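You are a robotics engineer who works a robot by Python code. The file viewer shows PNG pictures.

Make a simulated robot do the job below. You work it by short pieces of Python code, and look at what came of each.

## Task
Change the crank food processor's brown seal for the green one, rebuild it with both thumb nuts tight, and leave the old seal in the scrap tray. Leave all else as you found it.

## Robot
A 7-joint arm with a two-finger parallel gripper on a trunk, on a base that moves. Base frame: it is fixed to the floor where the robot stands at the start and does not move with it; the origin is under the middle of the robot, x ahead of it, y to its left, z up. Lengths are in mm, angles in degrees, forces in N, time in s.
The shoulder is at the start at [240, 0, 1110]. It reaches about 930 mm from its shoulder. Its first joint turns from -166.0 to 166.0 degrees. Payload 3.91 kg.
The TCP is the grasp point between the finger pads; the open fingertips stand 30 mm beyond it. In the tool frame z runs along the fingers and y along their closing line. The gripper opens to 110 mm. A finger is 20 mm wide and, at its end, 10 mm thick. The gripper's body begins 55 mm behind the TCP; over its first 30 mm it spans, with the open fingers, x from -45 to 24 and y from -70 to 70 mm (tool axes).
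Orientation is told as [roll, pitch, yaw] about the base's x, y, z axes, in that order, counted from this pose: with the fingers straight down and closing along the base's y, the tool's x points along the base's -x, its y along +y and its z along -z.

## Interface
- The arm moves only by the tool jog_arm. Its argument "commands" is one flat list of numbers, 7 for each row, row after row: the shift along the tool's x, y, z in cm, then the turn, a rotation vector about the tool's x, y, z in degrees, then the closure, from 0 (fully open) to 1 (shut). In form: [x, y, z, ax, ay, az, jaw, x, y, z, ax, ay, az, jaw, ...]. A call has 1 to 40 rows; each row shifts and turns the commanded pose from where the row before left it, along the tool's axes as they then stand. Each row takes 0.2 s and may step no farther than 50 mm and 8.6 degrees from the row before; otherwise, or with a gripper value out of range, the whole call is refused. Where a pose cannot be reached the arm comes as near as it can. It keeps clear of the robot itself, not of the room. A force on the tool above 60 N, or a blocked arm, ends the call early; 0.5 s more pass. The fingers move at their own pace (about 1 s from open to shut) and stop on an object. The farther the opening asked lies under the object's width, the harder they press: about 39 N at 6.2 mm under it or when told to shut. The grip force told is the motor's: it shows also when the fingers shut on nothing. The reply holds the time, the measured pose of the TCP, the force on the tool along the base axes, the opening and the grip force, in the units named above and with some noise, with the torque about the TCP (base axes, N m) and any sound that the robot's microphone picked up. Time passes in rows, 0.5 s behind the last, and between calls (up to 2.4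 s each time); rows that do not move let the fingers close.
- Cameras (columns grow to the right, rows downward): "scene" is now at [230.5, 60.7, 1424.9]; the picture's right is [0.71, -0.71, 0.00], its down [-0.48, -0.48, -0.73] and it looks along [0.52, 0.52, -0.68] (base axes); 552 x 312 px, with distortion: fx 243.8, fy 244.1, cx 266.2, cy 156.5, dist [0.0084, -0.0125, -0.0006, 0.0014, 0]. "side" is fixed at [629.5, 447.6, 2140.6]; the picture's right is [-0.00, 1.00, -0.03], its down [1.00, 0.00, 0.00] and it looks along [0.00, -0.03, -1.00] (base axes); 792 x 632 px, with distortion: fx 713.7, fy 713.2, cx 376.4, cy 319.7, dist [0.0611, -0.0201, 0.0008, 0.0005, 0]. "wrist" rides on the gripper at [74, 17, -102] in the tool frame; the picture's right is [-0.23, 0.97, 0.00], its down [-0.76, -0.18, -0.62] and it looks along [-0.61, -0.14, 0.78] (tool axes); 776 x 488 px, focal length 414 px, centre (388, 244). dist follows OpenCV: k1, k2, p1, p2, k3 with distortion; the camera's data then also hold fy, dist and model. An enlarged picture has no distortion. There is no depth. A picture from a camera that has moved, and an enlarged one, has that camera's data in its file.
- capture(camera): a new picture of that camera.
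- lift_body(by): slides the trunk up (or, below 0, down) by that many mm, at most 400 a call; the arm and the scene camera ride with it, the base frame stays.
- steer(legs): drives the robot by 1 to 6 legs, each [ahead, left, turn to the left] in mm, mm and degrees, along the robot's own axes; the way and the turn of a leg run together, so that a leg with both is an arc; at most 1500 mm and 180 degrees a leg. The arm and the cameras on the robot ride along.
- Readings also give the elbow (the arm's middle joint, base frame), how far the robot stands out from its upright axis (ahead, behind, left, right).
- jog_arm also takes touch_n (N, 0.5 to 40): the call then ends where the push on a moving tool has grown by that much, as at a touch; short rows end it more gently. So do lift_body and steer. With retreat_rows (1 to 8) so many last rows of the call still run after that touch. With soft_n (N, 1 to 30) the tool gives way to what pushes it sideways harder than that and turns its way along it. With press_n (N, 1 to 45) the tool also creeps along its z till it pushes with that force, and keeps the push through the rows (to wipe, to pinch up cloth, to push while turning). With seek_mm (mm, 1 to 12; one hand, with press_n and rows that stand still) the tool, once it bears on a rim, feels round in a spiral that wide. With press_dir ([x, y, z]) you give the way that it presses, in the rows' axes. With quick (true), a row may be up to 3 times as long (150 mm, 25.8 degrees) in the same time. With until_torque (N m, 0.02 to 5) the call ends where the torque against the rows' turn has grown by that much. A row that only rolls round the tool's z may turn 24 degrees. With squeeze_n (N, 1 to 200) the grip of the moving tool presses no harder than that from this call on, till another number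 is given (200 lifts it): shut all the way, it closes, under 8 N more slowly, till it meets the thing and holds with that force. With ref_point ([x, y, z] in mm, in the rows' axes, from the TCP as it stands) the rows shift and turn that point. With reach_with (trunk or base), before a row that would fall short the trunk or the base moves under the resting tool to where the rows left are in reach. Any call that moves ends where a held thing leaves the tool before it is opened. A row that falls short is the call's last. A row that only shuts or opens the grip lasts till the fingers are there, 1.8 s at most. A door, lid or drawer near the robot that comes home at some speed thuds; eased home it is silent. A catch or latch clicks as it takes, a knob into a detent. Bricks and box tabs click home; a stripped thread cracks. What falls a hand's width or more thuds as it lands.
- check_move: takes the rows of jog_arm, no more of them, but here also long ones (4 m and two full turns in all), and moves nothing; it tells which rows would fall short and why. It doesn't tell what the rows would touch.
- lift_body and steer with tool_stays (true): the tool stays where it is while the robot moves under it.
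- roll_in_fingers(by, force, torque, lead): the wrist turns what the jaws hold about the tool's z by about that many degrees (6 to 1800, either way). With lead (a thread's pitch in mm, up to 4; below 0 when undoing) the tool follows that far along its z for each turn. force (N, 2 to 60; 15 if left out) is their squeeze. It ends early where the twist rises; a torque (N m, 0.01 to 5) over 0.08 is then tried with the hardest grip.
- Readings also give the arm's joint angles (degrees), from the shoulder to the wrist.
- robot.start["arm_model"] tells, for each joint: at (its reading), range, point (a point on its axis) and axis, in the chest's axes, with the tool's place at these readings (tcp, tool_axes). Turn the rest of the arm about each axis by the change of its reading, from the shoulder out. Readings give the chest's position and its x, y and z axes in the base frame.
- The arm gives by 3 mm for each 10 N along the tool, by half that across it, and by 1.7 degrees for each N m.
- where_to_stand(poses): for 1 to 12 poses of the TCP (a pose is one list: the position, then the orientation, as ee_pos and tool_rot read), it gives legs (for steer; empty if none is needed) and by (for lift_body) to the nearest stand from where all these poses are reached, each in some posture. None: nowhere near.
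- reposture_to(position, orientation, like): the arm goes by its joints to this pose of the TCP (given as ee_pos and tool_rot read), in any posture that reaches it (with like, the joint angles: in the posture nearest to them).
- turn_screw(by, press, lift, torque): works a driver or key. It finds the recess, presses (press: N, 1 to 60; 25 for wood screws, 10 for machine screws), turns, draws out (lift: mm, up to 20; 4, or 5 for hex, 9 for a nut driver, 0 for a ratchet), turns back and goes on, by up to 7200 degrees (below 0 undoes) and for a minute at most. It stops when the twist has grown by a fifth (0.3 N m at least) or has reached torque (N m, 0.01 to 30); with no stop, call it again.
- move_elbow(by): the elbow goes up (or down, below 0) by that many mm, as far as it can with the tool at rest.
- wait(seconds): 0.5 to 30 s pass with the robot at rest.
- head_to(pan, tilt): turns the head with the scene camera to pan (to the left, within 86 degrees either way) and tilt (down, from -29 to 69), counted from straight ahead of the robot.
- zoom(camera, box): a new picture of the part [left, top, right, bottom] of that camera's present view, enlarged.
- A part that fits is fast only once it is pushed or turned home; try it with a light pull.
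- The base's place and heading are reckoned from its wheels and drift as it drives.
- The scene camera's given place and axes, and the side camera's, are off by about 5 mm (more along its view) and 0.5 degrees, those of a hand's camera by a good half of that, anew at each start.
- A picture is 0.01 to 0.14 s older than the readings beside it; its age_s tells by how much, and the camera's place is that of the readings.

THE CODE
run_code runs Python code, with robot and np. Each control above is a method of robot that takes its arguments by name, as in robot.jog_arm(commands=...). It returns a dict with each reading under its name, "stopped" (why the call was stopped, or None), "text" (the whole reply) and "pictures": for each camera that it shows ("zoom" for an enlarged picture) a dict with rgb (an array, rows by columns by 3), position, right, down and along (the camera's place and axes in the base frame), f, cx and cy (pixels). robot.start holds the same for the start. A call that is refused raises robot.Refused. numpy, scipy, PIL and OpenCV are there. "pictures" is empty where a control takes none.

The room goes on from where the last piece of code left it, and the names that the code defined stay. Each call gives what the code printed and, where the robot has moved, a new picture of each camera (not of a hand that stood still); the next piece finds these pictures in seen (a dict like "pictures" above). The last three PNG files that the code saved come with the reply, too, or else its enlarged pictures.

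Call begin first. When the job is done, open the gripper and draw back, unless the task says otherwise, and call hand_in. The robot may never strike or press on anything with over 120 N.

Request:
begin()

```text
The code runs in /workdir/runs/start0.
time_s: 0.0
ee_pos: [54.7, 382.1, 1214.0]
tool_rot: [-0.1, 0.0, -0.1]
ft_force: [-0.2, -0.9, -1.3]
moment: [-0.02, -0.02, -0.03]
grip_width: 110.1
finger_force: 0.1
joint angles: [-60.2, 114.1, -62.1, 98.1, -60.1, 111.4, -9.9]
elbow: [373.8, 297.6, 1270.5]
trunk travel left (down, up): [-625.0, 57.0]
robot x, y, heading: [0.4, 3.9, -0.1]
stands out: [442.0, 340.0, 452.0, 340.0]
chest position: [139.6, 0.0, 1109.7]
chest axes: [[1.0, 0.0, 0.0], [0.0, 1.0, 0.0], [0.0, 0.0, 1.0]]
head pan, tilt: [45.1, 42.7]
at 0 s; pictures: scene, wrist, side
```

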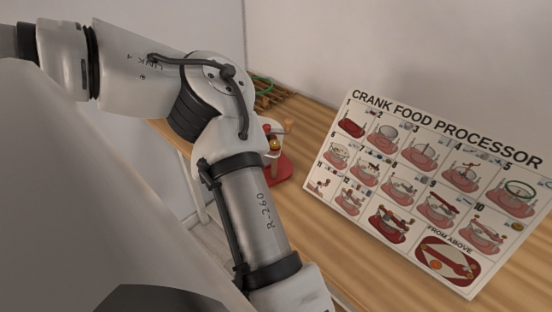

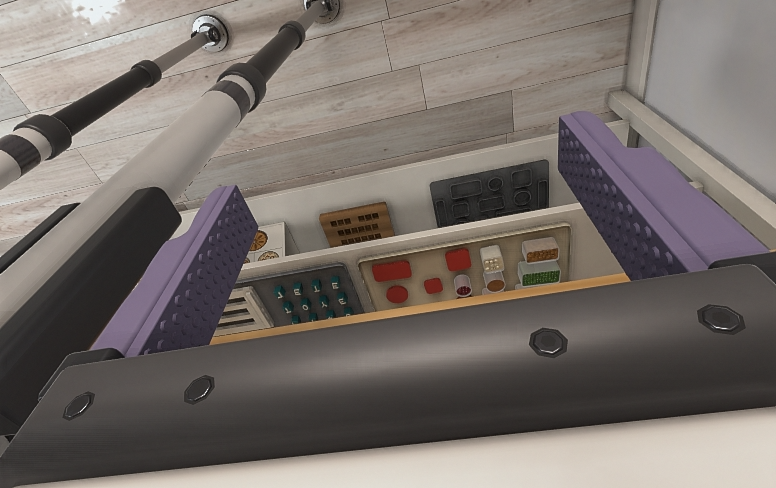

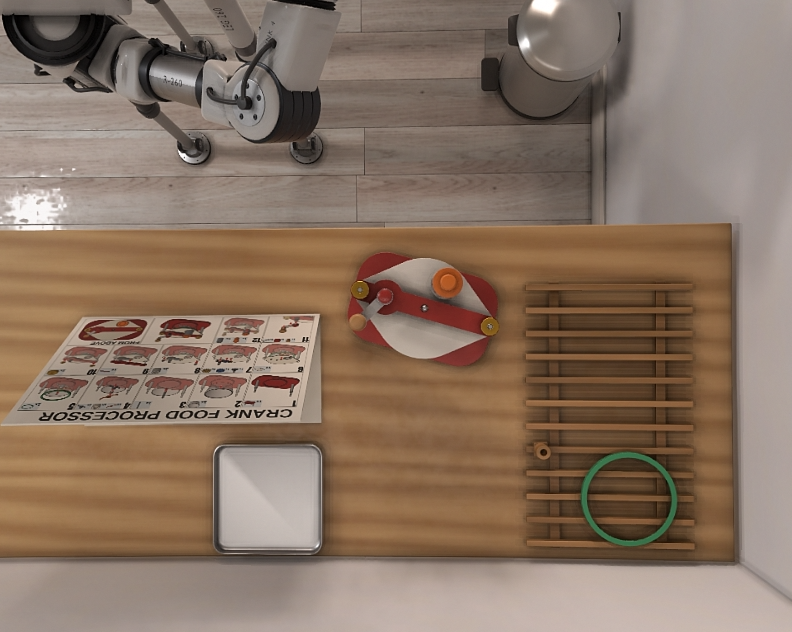

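```python
from PIL import Image
import cv2
def sv(p,name):
    Image.fromarray(p['rgb'] if isinstance(p,dict) else p).save(name)
r=robot.zoom(camera='scene',box=[300,80,552,312]); sv(r['pictures']['zoom'],'a.png'); print(r['pictures']['zoom']['rgb'].shape)
r=robot.zoom(camera='side',box=[330,230,520,380]); sv(r['pictures']['zoom'],'b.png')
r=robot.zoom(camera='side',box=[0,300,340,440]); sv(np.ascontiguousarray(r['pictures']['zoom']['rgb'][::-1,::-1]),'c.png')
print(robot.start.keys())
print(robot.start['arm_model'])
print(robot.start['text'])
```

```text
(315, 552, 3)
dict_keys(['stopped', 'text', 'time_s', 'ee_pos', 'tool_rot', 'ft_force', 'moment', 'grip_width', 'finger_force', 'joint angles', 'elbow', 'trunk travel left (down, up)', 'robot x, y, heading', 'stands out', 'chest position', 'chest axes', 'head pan, tilt', 'pictures', 'arm_model'])
{'at': [-60.15, 114.08, -62.13, 98.06, -60.1, 111.42, -9.94], 'range': [[-164.0, 164.0], [-66.0, 124.0], [-147.0, 147.0], [2.0, 147.0], [-164.0, 164.0], [-115.0, 115.0], [-172.0, 172.0]], 'point': [[100.0, 0.0, 100.0], [100.0, 0.0, 0.0], [149.1, 85.5, 44.1], [233.2, 294.8, 161.9], [139.2, 342.3, 220.4], [-85.3, 381.7, 309.8], [-85.3, 381.7, 239.8]], 'axis': [[0.0, 0.0, -1.0], [0.8674, -0.4977, 0.0], [0.4544, 0.7919, 0.408], [0.2259, -0.5455, 0.8071], [-0.9169, 0.1608, 0.3654], [-0.1727, -0.985, 0.0002], [-0.0002, -0.0002, -1.0]], 'slides': [False, False, False, False, False, False, False], 'tcp': [-85.3, 381.6, 104.8], 'tool_axes': [[-1.0, 0.0, 0.0002], [0.0, 1.0, -0.0002], [-0.0002, -0.0002, -1.0]]}
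time_s: 0.0
ee_pos: [54.7, 382.1, 1214.0]
tool_rot: [-0.1, 0.0, -0.1]
ft_force: [-0.2, -0.9, -1.3]
moment: [-0.02, -0.02, -0.03]
grip_width: 110.1
finger_force: 0.1
joint angles: [-60.2, 114.1, -62.1, 98.1, -60.1, 111.4, -9.9]
elbow: [373.8, 297.6, 1270.5]
trunk travel left (down, up): [-625.0, 57.0]
robot x, y, heading: [0.4, 3.9, -0.1]
stands out: [442.0, 340.0, 452.0, 340.0]
chest position: [139.6, 0.0, 1109.7]
chest axes: [[1.0, 0.0, 0.0], [0.0, 1.0, 0.0], [0.0, 0.0, 1.0]]
head pan, tilt: [45.1, 42.7]
at 0 s; pictures: a.png, b.png, c.png
```

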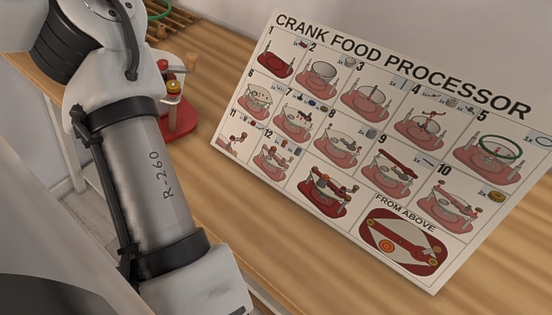

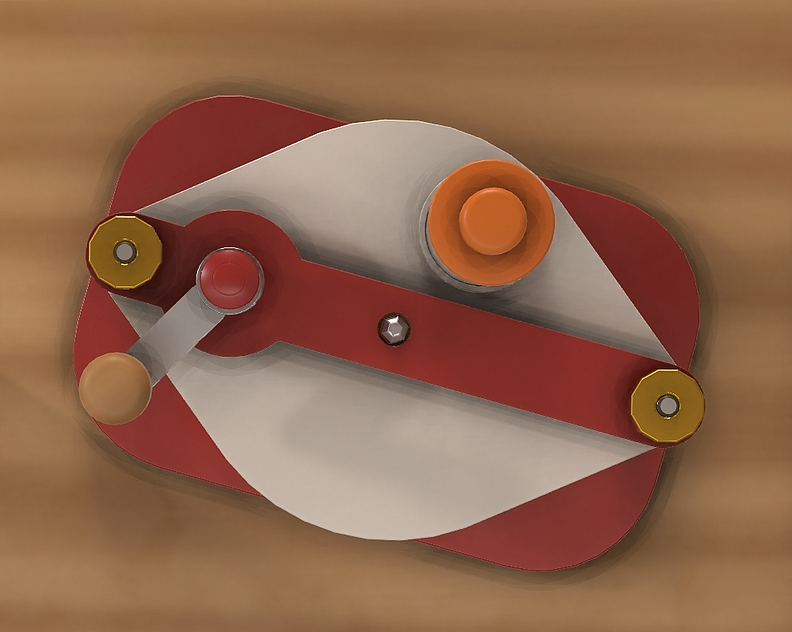

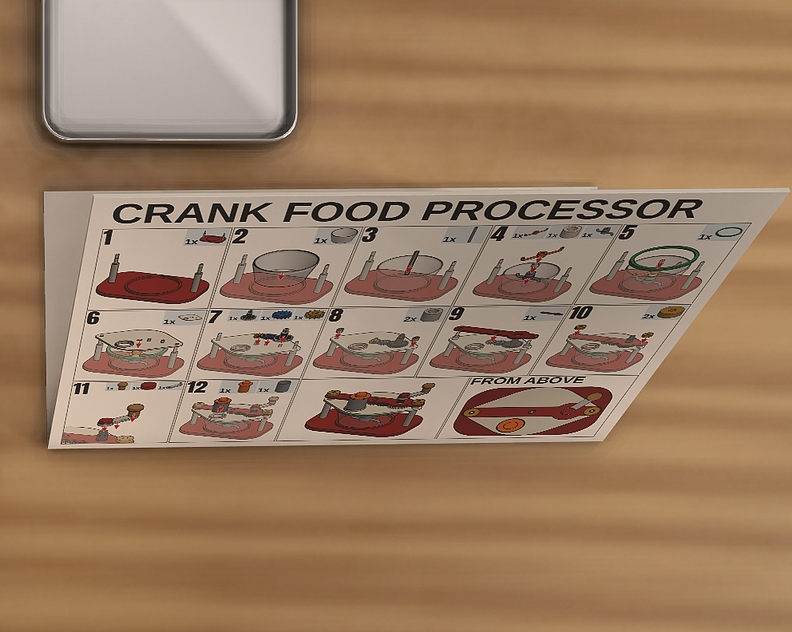

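```python
def zm(cam,box,name=None,flip=False,scale=1):
    r=robot.zoom(camera=cam,box=box); p=r['pictures']['zoom']; im=p['rgb']
    if flip: im=np.ascontiguousarray(im[::-1,::-1])
    if scale!=1: im=cv2.resize(im,None,fx=scale,fy=scale,interpolation=cv2.INTER_CUBIC)
    if name: sv(im,name)
    return p
zm('side',[190,310,325,420],'a.png',True,1.6)
zm('side',[95,310,230,420],'b.png',True,1.6)
zm('side',[10,310,145,420],'c.png',True,1.6)
```

```text
at 0 s; pictures: a.png, b.png, c.png
```

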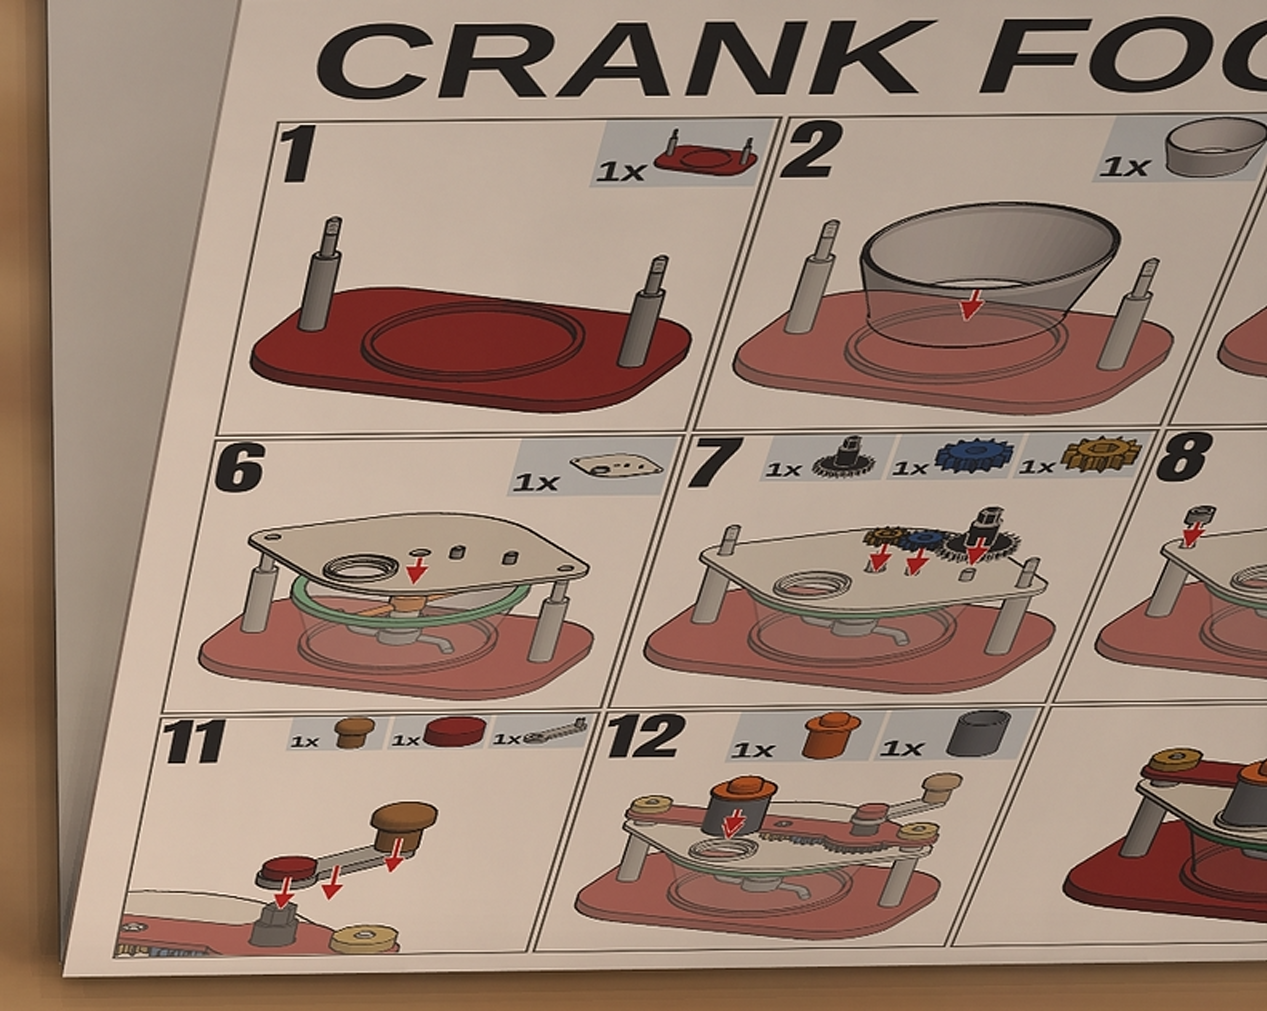

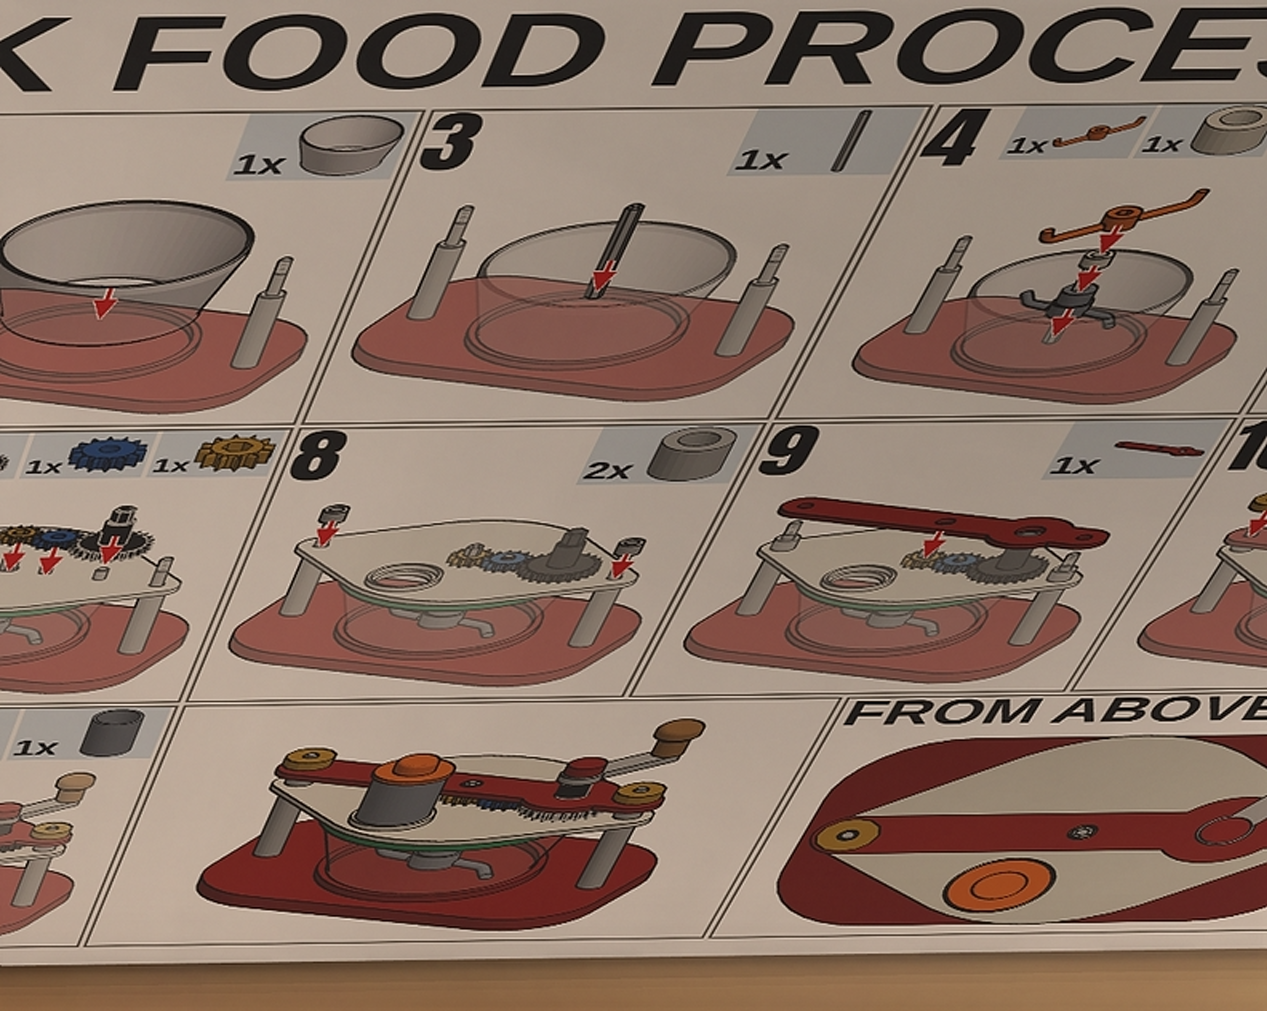

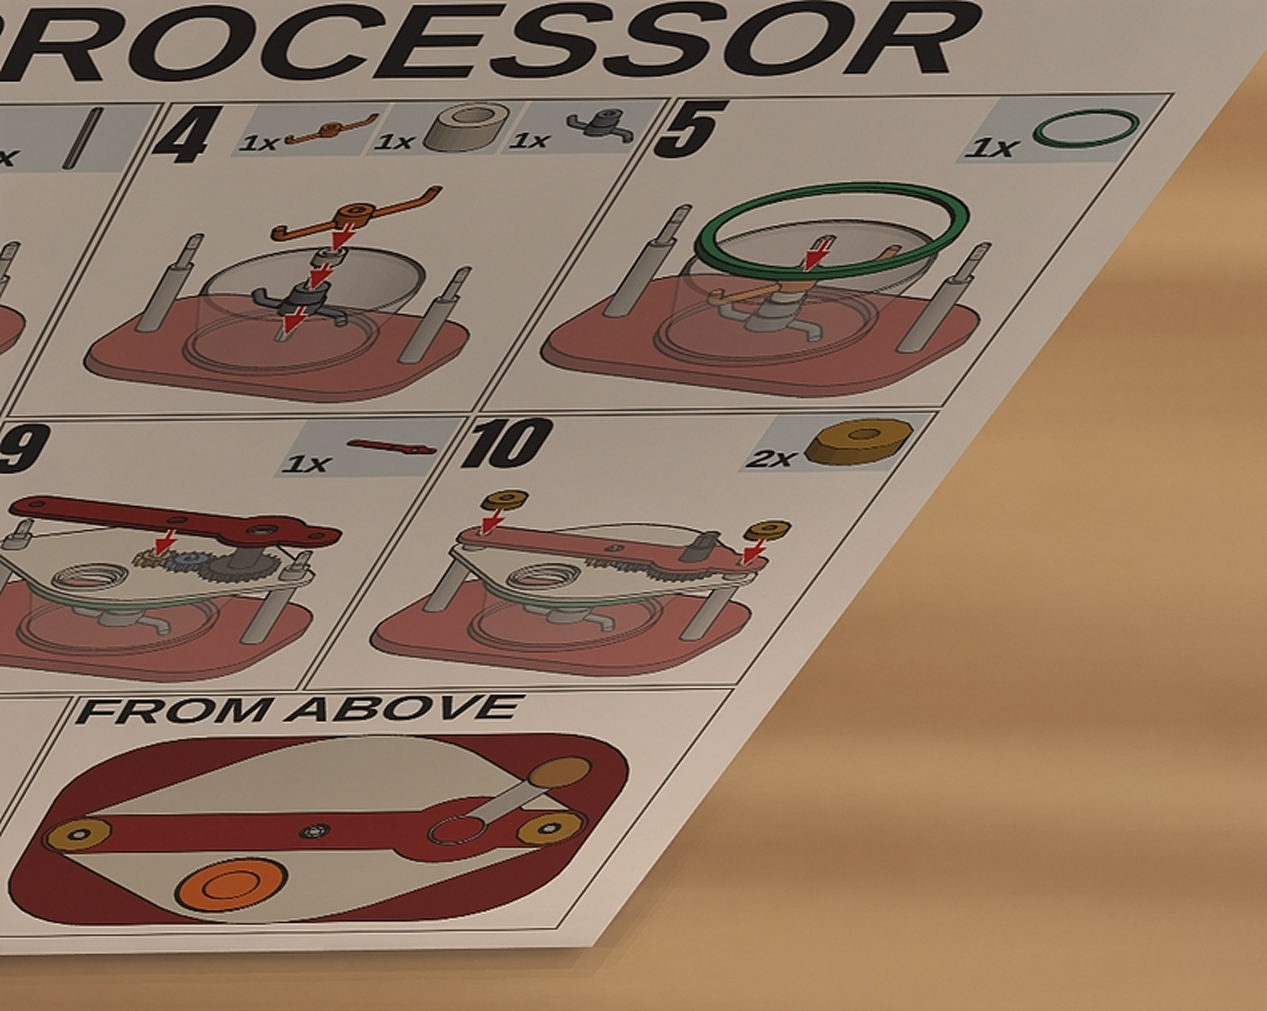

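```python
zm('side',[500,400,710,560],'a.png',False,1.3)
zm('side',[510,425,580,480],'b.png',False,1)
zm('scene',[220,70,320,200],'c.png',False,2)
for k,p in robot.start['pictures'].items(): print(k,{a:b for a,b in p.items() if a!='rgb'})
```

```text
scene {'position': array([ 230.5,   60.7, 1424.9]), 'right': array([ 0.7087, -0.7055,  0.    ]), 'down': array([-0.4785, -0.4806, -0.7349]), 'along': array([ 0.5185,  0.5208, -0.6782]), 'f': 243.8, 'cx': 266.2, 'cy': 156.5, 'fy': 244.1, 'dist': array([ 0.0084, -0.0125, -0.0006,  0.0014,  0.    ]), 'model': 'radial', 'age_s': 0.02}
wrist {'position': array([ -20.1,  397.8, 1317.1]), 'right': array([ 2.254e-01,  9.742e-01, -3.000e-04]), 'down': array([ 0.7632, -0.1764,  0.6216]), 'along': array([ 0.6055, -0.1403, -0.7834]), 'f': 413.6, 'cx': 388.0, 'cy': 244.0, 'age_s': 0.038}
side {'position': array([ 629.5,  447.6, 2140.6]), 'right': array([-0.0028,  0.9994, -0.0333]), 'down': array([1.    , 0.003 , 0.0045]), 'along': array([ 0.0046, -0.0333, -0.9994]), 'f': 713.7, 'cx': 376.4, 'cy': 319.7, 'fy': 713.2, 'dist': array([ 0.0611, -0.0201,  0.0008,  0.0005,  0.    ]), 'model': 'radial', 'age_s': 0.075}
at 0 s; pictures: a.png, b.png, c.png
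```

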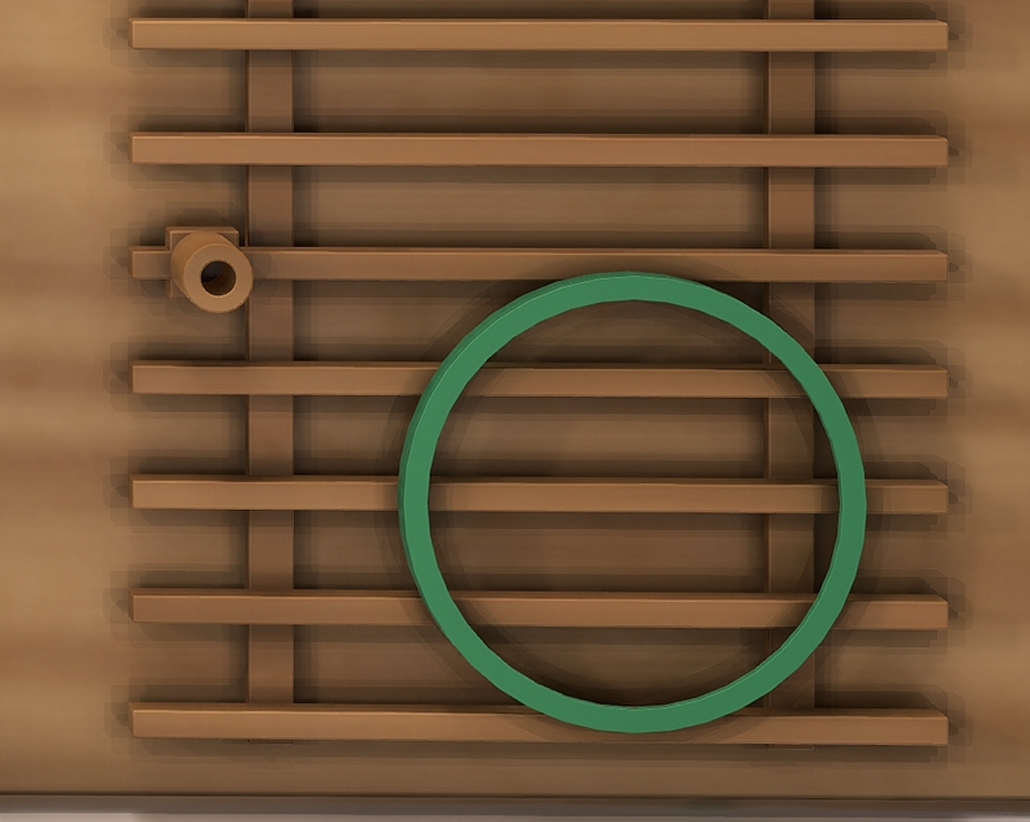

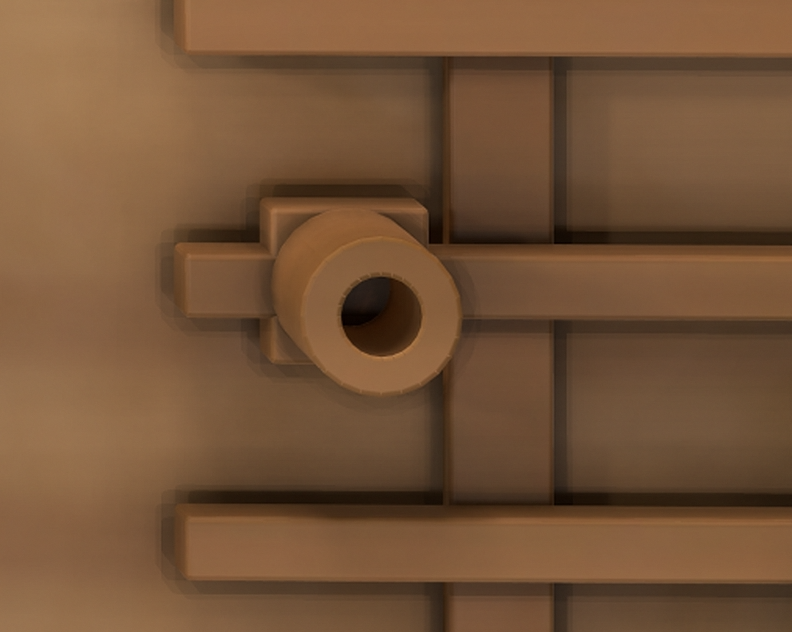

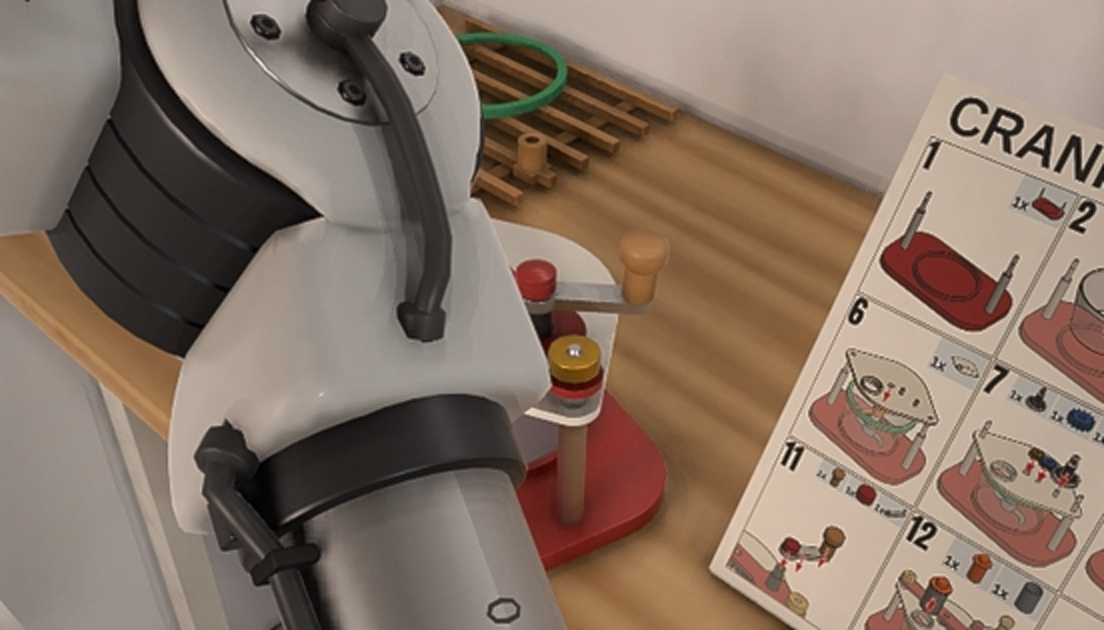

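```python
import time
from scipy.spatial.transform import Rotation as Ro
np.set_printoptions(precision=2,suppress=True,linewidth=150)
R0=np.diag([-1.,1,-1])
def rpy2R(r): return Ro.from_euler('xyz',r,degrees=True).as_matrix()@R0
def R2rpy(R): return Ro.from_matrix(R@R0.T).as_euler('xyz',degrees=True)
class S: pass
S.last=robot.start; S.jaw=0.0
def upd(r):
    S.last=r; return r
def pose():
    return np.array(S.last['ee_pos'],float), rpy2R(S.last['tool_rot'])
def brief(r=None):
    r=r or S.last
    print('t',r['time_s'],'pos',r['ee_pos'],'rot',r['tool_rot'],'F',r['ft_force'],'M',r['moment'],'w',r['grip_width'],'ff',r['finger_force'],'stop',r['stopped'])
    for l in r['text'].split('\n'):
        k=l.split(':')[0]
        if k not in ('time_s','ee_pos','tool_rot','ft_force','moment','grip_width','finger_force','joint angles','elbow','trunk travel left (down, up)','robot x, y, heading','stands out','chest position','chest axes','head pan, tilt') and l.strip(): print('   >>',l)
def rows_between(p0,Ra,p1,Rb,jaw,step=30,astep=7,nmin=1):
    d=p1-p0; rv=Ro.from_matrix(Ra.T@Rb).as_rotvec()
    n=int(max(nmin,np.ceil(np.linalg.norm(d)/step),np.ceil(np.degrees(np.linalg.norm(rv))/astep)))
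    rows=[];R=Ra.copy();dR=Ro.from_rotvec(rv/n).as_matrix()
    for i in range(n):
        rows.append(list(R.T@d/n/10)+list(np.degrees(rv/n))+[jaw]); R=R@dR
    return rows
def flat(rows): return [float(x) for r in rows for x in r]
def ray(p,u,v):
    x=(u-p['cx'])/p['f']; y=(v-p['cy'])/p.get('fy',p['f'])
    if 'dist' in p and p['dist'] is not None:
        K=np.array([[p['f'],0,p['cx']],[0,p.get('fy',p['f']),p['cy']],[0,0,1]])
        x,y=cv2.undistortPoints(np.array([[[u,v]]],float),K,np.array(p['dist']))[0,0]
    d=np.array(p['right'])*x+np.array(p['down'])*y+np.array(p['along'])
    return np.array(p['position'],float),d/np.linalg.norm(d)
def onz(p,u,v,z):
    o,d=ray(p,u,v); return o+d*(z-o[2])/d[2]
def proj(p,X):
    X=np.atleast_2d(X)-p['position']; x=X@p['right']/(X@p['along']); y=X@p['down']/(X@p['along'])
    if 'dist' in p and p['dist'] is not None:
        k1,k2,p1,p2,k3=p['dist']; r2=x*x+y*y; k=1+k1*r2+k2*r2*r2+k3*r2**3
        x,y=x*k+2*p1*x*y+p2*(r2+2*x*x), y*k+p1*(r2+2*y*y)+2*p2*x*y
    return np.squeeze(np.c_[x*p['f']+p['cx'],y*p.get('fy',p['f'])+p['cy']])
def tri(obs):
    A=np.zeros((3,3));b=np.zeros(3);rs=[ray(*o) for o in obs]
    for o,d in rs:
        M=np.eye(3)-np.outer(d,d);A+=M;b+=M@o
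    X=np.linalg.solve(A,b)
    return X,[round(float(np.linalg.norm(np.cross(X-o,d))),2) for o,d in rs]
sc=robot.start['pictures']['scene']; sd=robot.start['pictures']['side']
pz=zm('scene',[220,70,320,200]); print({a:b for a,b in pz.items() if a!='rgb'},pz['rgb'].shape)
ps=zm('side',[330,230,520,380]); print({a:b for a,b in ps.items() if a!='rgb'})
print('nut',tri([(pz,574/2,351/2),(ps,125,251)]))
print('knob',tri([(pz,645/2,243/2),(ps,114,388)]))
print('socket',tri([(pz,533/2,140/2),(sd,543.5,452.5)]))
```

```text
{'position': array([ 230.5,   60.7, 1424.9]), 'right': array([ 0.71, -0.71,  0.  ]), 'down': array([-0.48, -0.48, -0.73]), 'along': array([ 0.52,  0.52, -0.68]), 'f': 590.6, 'cx': 266.8, 'cy': 209.0, 'age_s': 0.02} (315, 552, 3)
{'position': array([ 629.5,  447.6, 2140.6]), 'right': array([-0.  ,  1.  , -0.03]), 'down': array([1., 0., 0.]), 'along': array([ 0.  , -0.03, -1.  ]), 'f': 2981.9, 'cx': 193.7, 'cy': 377.5, 'age_s': 0.075}
nut (array([ 586.42,  385.86, 1028.55]), [1.52, 1.52])
knob (array([ 637.3 ,  384.56, 1072.88]), [1.47, 1.47])
socket (array([857.56, 690.02, 923.11]), [0.87, 0.87])
at 0 s; pictures: 011_zoom.png, 012_zoom.png
```

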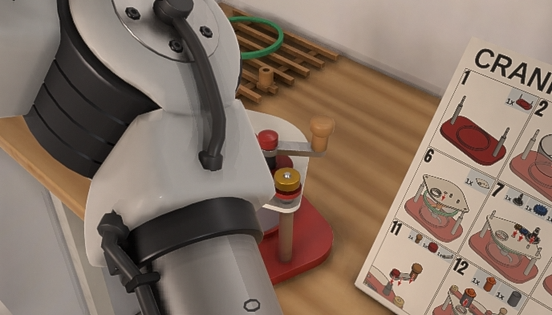

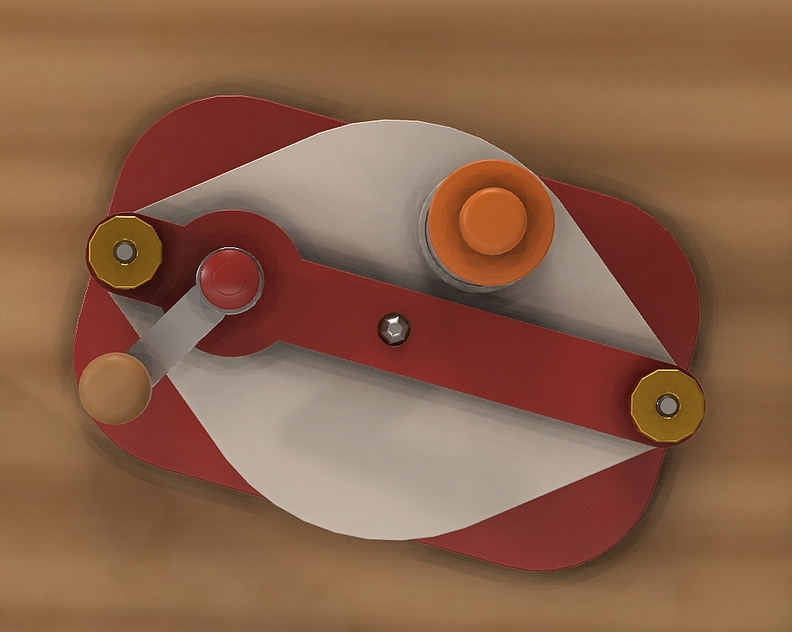

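```python
def blank(): sv(np.zeros((8,8,3),np.uint8),'z.png')
print('card TL',tri([(sc,354,88),(sd,300,424)]))
print('card BL',tri([(sc,303,187),(sd,320,314)]))
print('card BR',tri([(sc,470,300),(sd,81,316)]))
zt=885
for n,(u,v) in dict(edge1=(400,227),edge2=(700,224),far=(500,557),tray=(269,498),trayc1=(213,443),trayc2=(324,554),rack1=(527,283),rack2=(694,548),seal=(629,498),wall=(738,400)).items(): print(n,onz(sd,u,v,zt+(25 if n in('seal','rack1','rack2') else 0)))
for n,(u,v) in dict(pedal=(482,75),pedal2=(482,90),bin=(520,112),foot=(305,148)).items(): print(n,onz(sd,u,v,20))
for ps_ in ([[614,486,1000,0,0,0],[890,790,925,0,0,0],[950,210,920,0,0,0]],[[614,486,1000,0,0,0],[890,790,925,0,0,0]]):
    r=robot.where_to_stand(poses=ps_); print(r['text'])
blank()
```

```text
card TL (array([ 781.98,  306.08, 1137.12]), [0.81, 0.81])
card BL (array([625.08, 307.11, 888.38]), [0.7, 0.7])
card BR (array([ 629.71, -111.58,  891.07]), [2.46, 2.46])
edge1 [472.26 446.75 885.  ]
edge2 [469.49 959.41 885.  ]
far [1047.16  621.74  885.  ]
tray [950.13 217.28 885.  ]
trayc1 [854.02 117.53 885.  ]
trayc2 [1046.91  314.86  885.  ]
rack1 [571.64 663.72 910.  ]
rack2 [1015.87  939.59  910.  ]
seal [934.96 834.01 910.  ]
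wall [ 770.32 1023.33  885.  ]
pedal [-79.79 684.5   20.  ]
pedal2 [-36.31 684.89  20.  ]
bin [ 28.99 795.92  20.  ]
foot [129.59 163.31  20.  ]
legs: [[225.0, 300.0, 0.0], [0.0, 0.0, 15.0]]
by: -100.0
legs: [[225.0, 300.0, 0.0], [0.0, 0.0, 30.0]]
by: -100.0
at 0 s; pictures: scene, wrist, side, z.png
```

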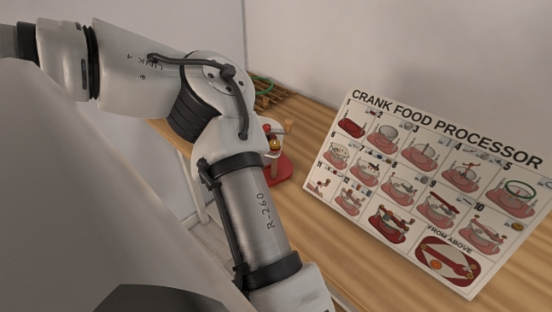

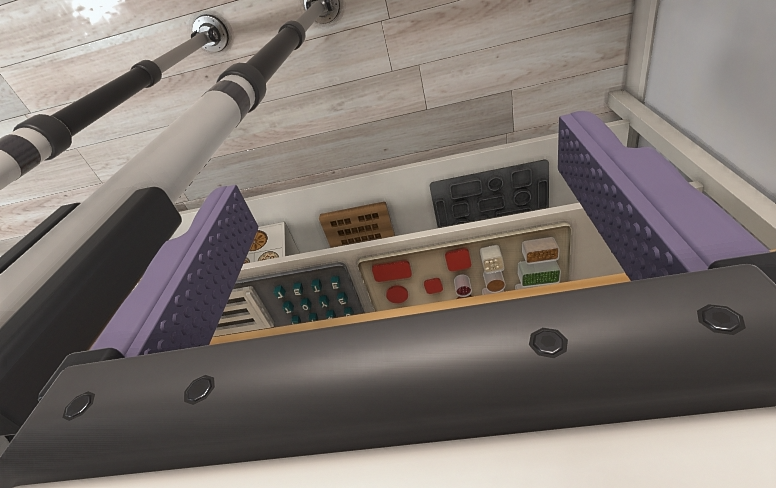

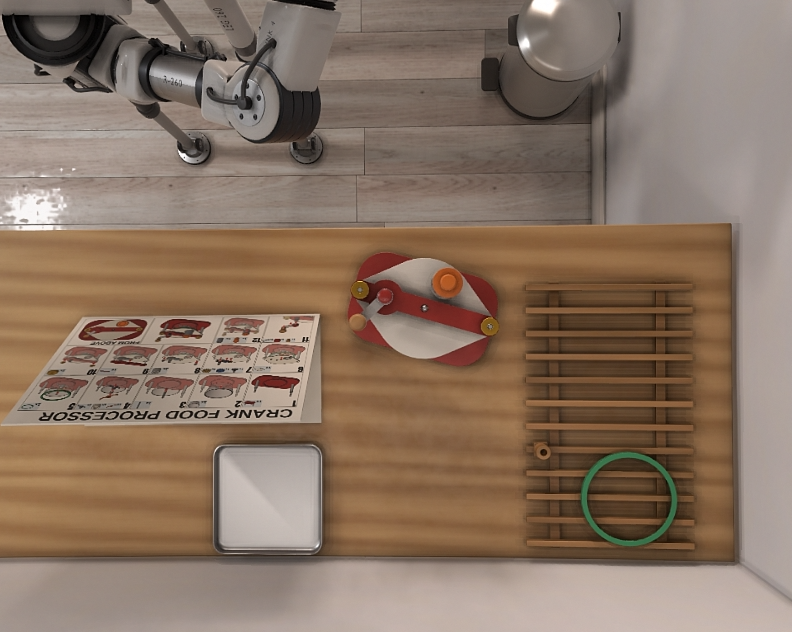

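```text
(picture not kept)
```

```python
r=upd(robot.steer(legs=[[50,320,0]])); print(r['text'])
r=upd(robot.head_to(pan=25,tilt=48)); brief()
```

```text
time_s: 3.2
ee_pos: [103.5, 701.2, 1216.2]
tool_rot: [-0.1, 0.0, 0.0]
ft_force: [-0.1, -0.3, 0.1]
moment: [0.05, -0.04, -0.04]
grip_width: 110.1
finger_force: 0.1
joint angles: [-60.2, 114.1, -62.1, 98.1, -60.1, 111.4, -9.9]
elbow: [421.6, 613.3, 1272.2]
trunk travel left (down, up): [-625.0, 57.0]
robot x, y, heading: [48.7, 320.6, -0.2]
stands out: [442.0, 340.0, 451.0, 340.0]
chest position: [189.2, 318.8, 1110.2]
chest axes: [[1.0, 0.0023, 0.0001], [-0.0023, 1.0, 0.0005], [-0.0001, -0.0005, 1.0]]
head pan, tilt: [45.1, 42.7]
t 4.4 pos [103.5, 701.7, 1215.7] rot [-0.1, 0.0, 0.0] F [-0.4, 0.6, 0.0] M [-0.01, -0.04, 0.03] w 110.1 ff 0.0 stop None
at 4 s; pictures: scene, wrist, side
```

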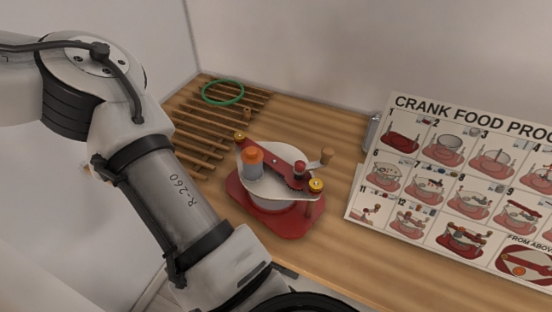

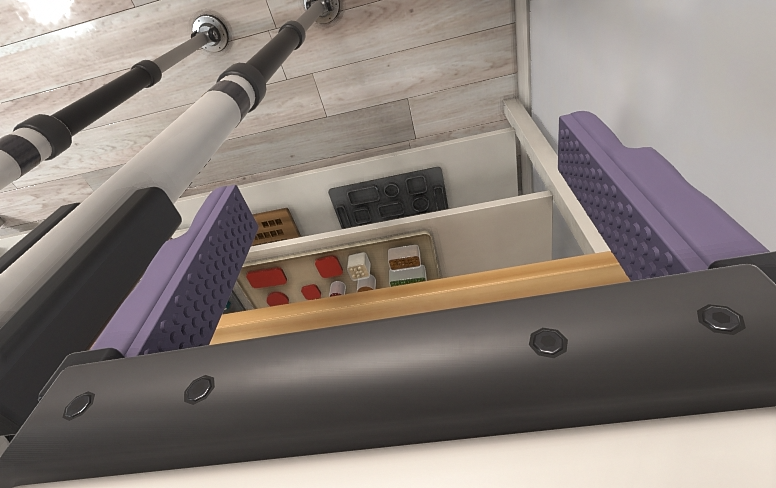

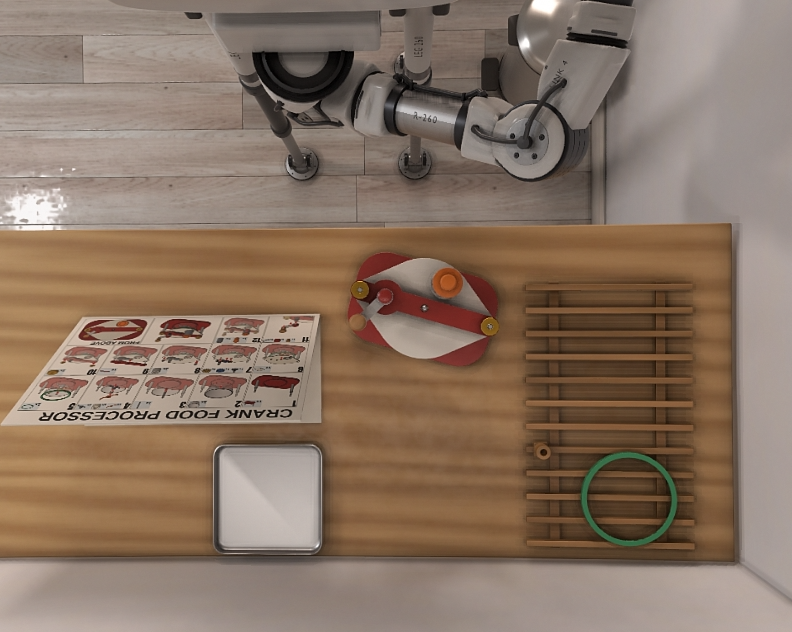

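```python
AM=robot.start['arm_model']
def fk(q,chest=None,axes=None):
    chest=np.array(S.last['chest position'] if chest is None else chest,float)
    A=np.array(S.last['chest axes'] if axes is None else axes,float).T
    R=np.eye(3);t=np.zeros(3);pts=[]
    for i in range(7):
        a=np.array(AM['axis'][i]);a=a/np.linalg.norm(a);p=np.array(AM['point'][i])
        pts.append(R@p+t)
        Ri=Ro.from_rotvec(a*np.radians(q[i]-AM['at'][i])).as_matrix()
        t=R@(p-Ri@p)+t;R=R@Ri
    tcp=R@np.array(AM['tcp'])+t; Rt=R@np.array(AM['tool_axes']).T
    return A@tcp+chest, A@Rt, np.array(pts)@A.T+chest
from scipy.optimize import least_squares
lo=np.array(AM['range'])[:,0];hi=np.array(AM['range'])[:,1]
def ik(p,R,q0,chest=None,w=0.02):
    q0=np.clip(np.array(q0,float),lo+1,hi-1)
    def f(q):
        a,b,_=fk(q,chest); return np.r_[a-p,np.degrees(Ro.from_matrix(b@R.T).as_rotvec())*3,w*(q-q0)]
    s=least_squares(f,q0,bounds=(lo,hi)); return s.x,np.linalg.norm(s.fun[:6])
print(fk(S.last['joint angles'])[0])
rng=np.random.default_rng(0)
for tgt in ([614,486,1050,0,0,0],[614,486,1050,0,0,90]):
    sols=[]
    for i in range(25):
        q,e=ik(np.array(tgt[:3]),rpy2R(tgt[3:]),rng.uniform(lo,hi))
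        if e<1: sols.append((np.min(np.minimum(q-lo,hi-q)),q,fk(q)[2][3]))
    sols.sort(key=lambda s:-s[0])
    for s in sols[:10]: print(round(s[0]),s[1].round(),s[2].round())
    print()
zm('scene',[215,125,345,245],'a.png',scale=2.5);
```

```text
[ 103.3   700.38 1215.74]
19 [ -93.  104.   72.  126. -111.  -96.  -36.] [ 305.  668. 1205.]
18 [-93. 103.  72. 126.  69.  97. 144.] [ 307.  670. 1200.]
6 [-97. 118.  79. 126.  61.  82. 150.] [ 286.  637. 1285.]
1 [ 44. 123. -81. 126. -58.  78. -99.] [ 529.  139. 1314.]
0 [ 31.  85. -63. 126. -77. 115. -84.] [ 615.  161. 1096.]
0 [ 31.  85. -63. 126. -77. 115. -84.] [ 615.  161. 1096.]
0 [ -85.   85.   63.  126. -103. -115.  -42.] [ 350.  676. 1096.]
0 [ 44. 124. -81. 126. -57.  77. -99.] [ 527.  140. 1317.]
0 [-85.  85.  63. 126.  77. 115. 138.] [ 350.  676. 1096.]

20 [-93. 104.  73. 126.  68.  95.  54.] [ 304.  667. 1210.]
17 [-92. 101.  71. 126.  70.  98.  53.] [ 309.  671. 1193.]
8 [  35.   93.  -67.  126.  106. -107.    4.] [ 604.  142. 1142.]
7 [ 42. 117. -78. 126. 118. -84.  -5.] [ 549.  131. 1278.]
7 [ -88.   92.   67.  126. -106. -108. -130.] [ 332.  678. 1136.]
7 [-97. 117.  78. 126.  61.  83.  60.] [ 287.  639. 1281.]
6 [ 43. 118. -79. 126. 119. -82.  -6.] [ 545.  132. 1286.]
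2 [-86.  87.  64. 126.  77. 113.  49.] [ 344.  677. 1108.]
0 [ 43. 122. -80. 126. -59.  79. 172.] [ 535.  136. 1304.]
0 [ 44. 122. -80. 126. -59.  79. 172.] [ 534.  137. 1305.]
at 4 s; pictures: a.png
```

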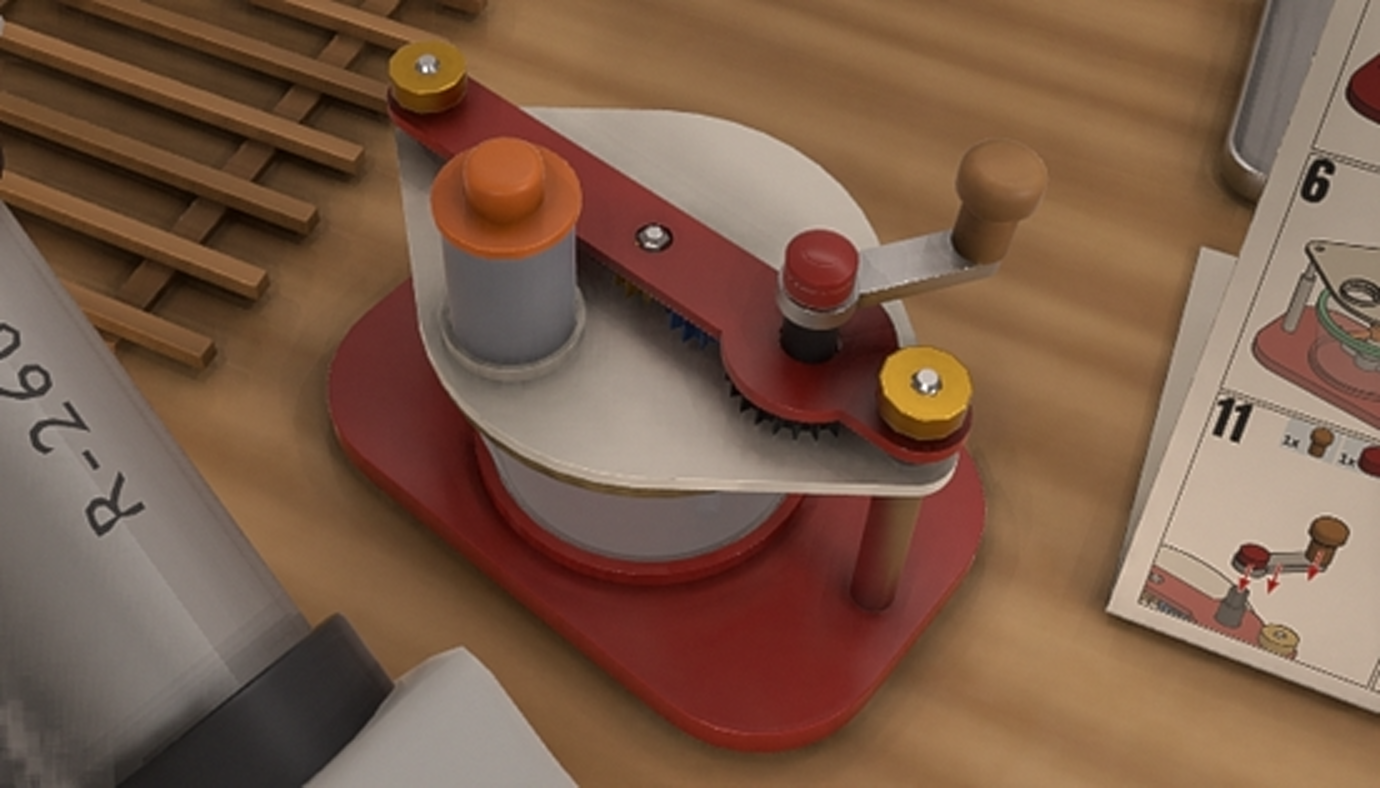

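```python
p=np.array([560,560,1230.]);q,e=ik(p,rpy2R([0,0,0]),[-93,104,72,126,-111,-96,-36]);print(q,e)
q2,e=ik(p,rpy2R([0,0,0]),[-93,104,72,126,69,97,144]);print(q2,e)
r=upd(robot.reposture_to(position=list(p),orientation=[0,0,0],like=[float(x) for x in q2])); print(r['text'])
print(fk(r['joint angles']))
```

```text
[-101.42  111.87   53.28  106.9  -124.83 -115.    -20.63] 0.004769062589280793
[-101.42  111.89   53.29  106.87   55.16  115.    159.39] 0.004776713280337377
Traceback (most recent call last):
  File "code8", line 4, in <module>
    r=upd(robot.reposture_to(position=list(p),orientation=[0,0,0],like=[float(x) for x in q2])); print(r['text'])
          ~~~~~~~~~~~~~~~~~~^^^^^^^^^^^^^^^^^^^^^^^^^^^^^^^^^^^^^^^^^^^^^^^^^^^^^^^^^^^^^^^^^^
Refused: it found no way there; nothing moved
at 4 s; pictures: scene, wrist, side
```

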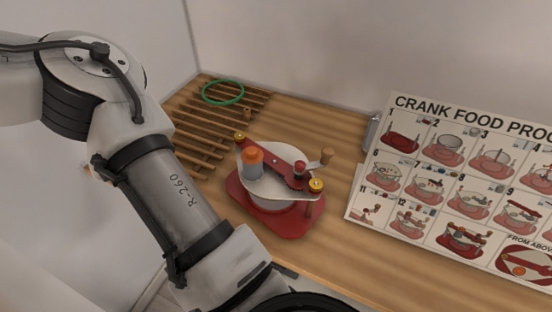

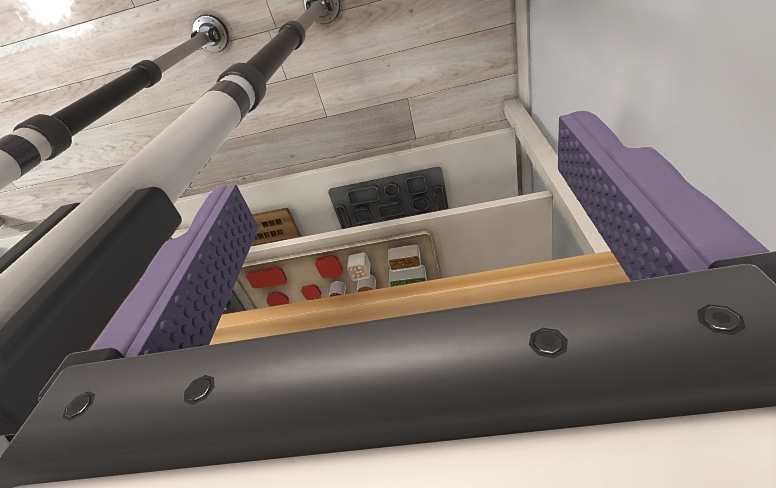

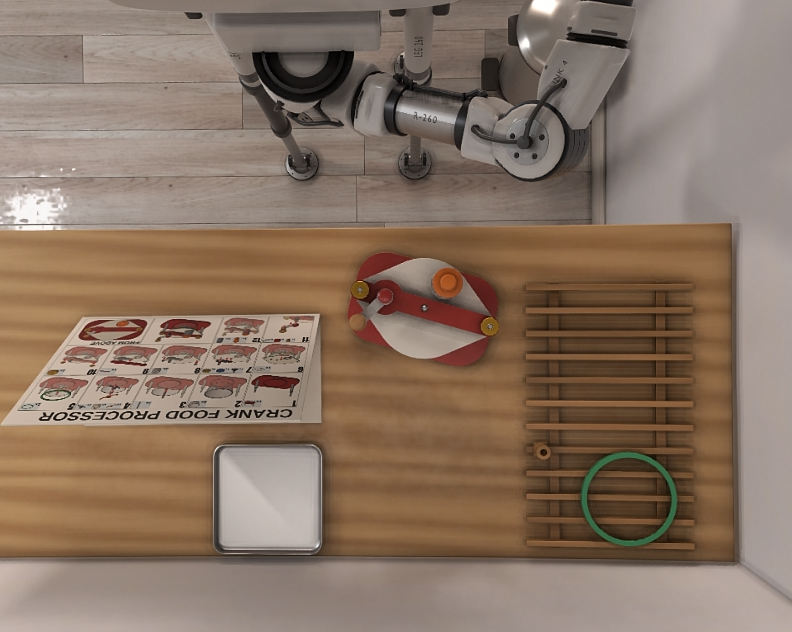

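```python
def jog(rows,**kw):
    r=None
    for i in range(0,len(rows),40):
        r=upd(robot.jog_arm(commands=flat(rows[i:i+40]),**kw))
        if r['stopped']: print('STOPPED:',r['stopped']); break
    return r
def path(wps,jaw=None,step=30,astep=7,**kw):
    if jaw is not None: S.jaw=jaw
    p0,Ra=pose(); rows=[]
    for p1,Rb in wps:
        p1=np.array(p1,float); Rb=Ra if Rb is None else (rpy2R(Rb) if np.ndim(Rb)==1 else Rb)
        rows+=rows_between(p0,Ra,p1,Rb,S.jaw,step,astep); p0,Ra=p1,Rb
    return jog(rows,**kw)
def go(p,R=None,**kw): return path([(p,R)],**kw)
sh=np.array([289,319,0]);p0,Ra=pose()
wps=[]
for a in np.arange(-10,-71,-10):
    Rz=Ro.from_euler('z',a,degrees=True).as_matrix(); wps.append((Rz@(p0-sh)+sh,Rz@Ra))
print(wps[-1][0])
rows=[];pp,RR=p0,Ra
for a,b in wps: rows+=rows_between(pp,RR,a,b,0); pp,RR=a,b
print(robot.check_move(commands=flat(rows))['text'])
r=path(wps); print(r['text']); print(fk(r['joint angles']))
```

```text
[ 585.18  624.2  1215.7 ]
every row is in reach
time_s: 9.1
ee_pos: [585.5, 624.0, 1213.0]
tool_rot: [-0.4, 0.3, -69.5]
ft_force: [0.6, 1.1, 0.1]
moment: [-0.01, 0.02, -0.01]
grip_width: 110.1
finger_force: 0.1
joint angles: [9.1, 111.5, -60.5, 98.4, -61.6, 113.4, -9.2]
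elbow: [621.0, 299.1, 1255.6]
joints allow a turn about the tool's z of: [180.0, -160.0]
trunk travel left (down, up): [-625.0, 57.0]
robot x, y, heading: [48.8, 321.0, -0.2]
stands out: [637.0, 340.0, 401.0, 340.0]
chest position: [190.0, 319.4, 1111.2]
chest axes: [[1.0, 0.0025, 0.0], [-0.0025, 1.0, 0.0], [0.0, 0.0, 1.0]]
head pan, tilt: [25.1, 48.0]
(array([ 586.03,  622.4 , 1213.32]), array([[-0.35,  0.94, -0.01],
       [ 0.94,  0.35,  0.  ],
       [ 0.  , -0.01, -1.  ]]), array([[ 290.  ,  319.65, 1211.2 ],
       [ 290.  ,  319.65, 1111.2 ],
       [ 389.25,  303.98, 1150.82],
       [ 619.4 ,  298.84, 1259.26],
       [ 630.88,  401.95, 1320.51],
       [ 587.66,  622.2 , 1418.32],
       [ 587.14,  622.28, 1348.32]]))
at 9 s; pictures: scene, wrist, side
```

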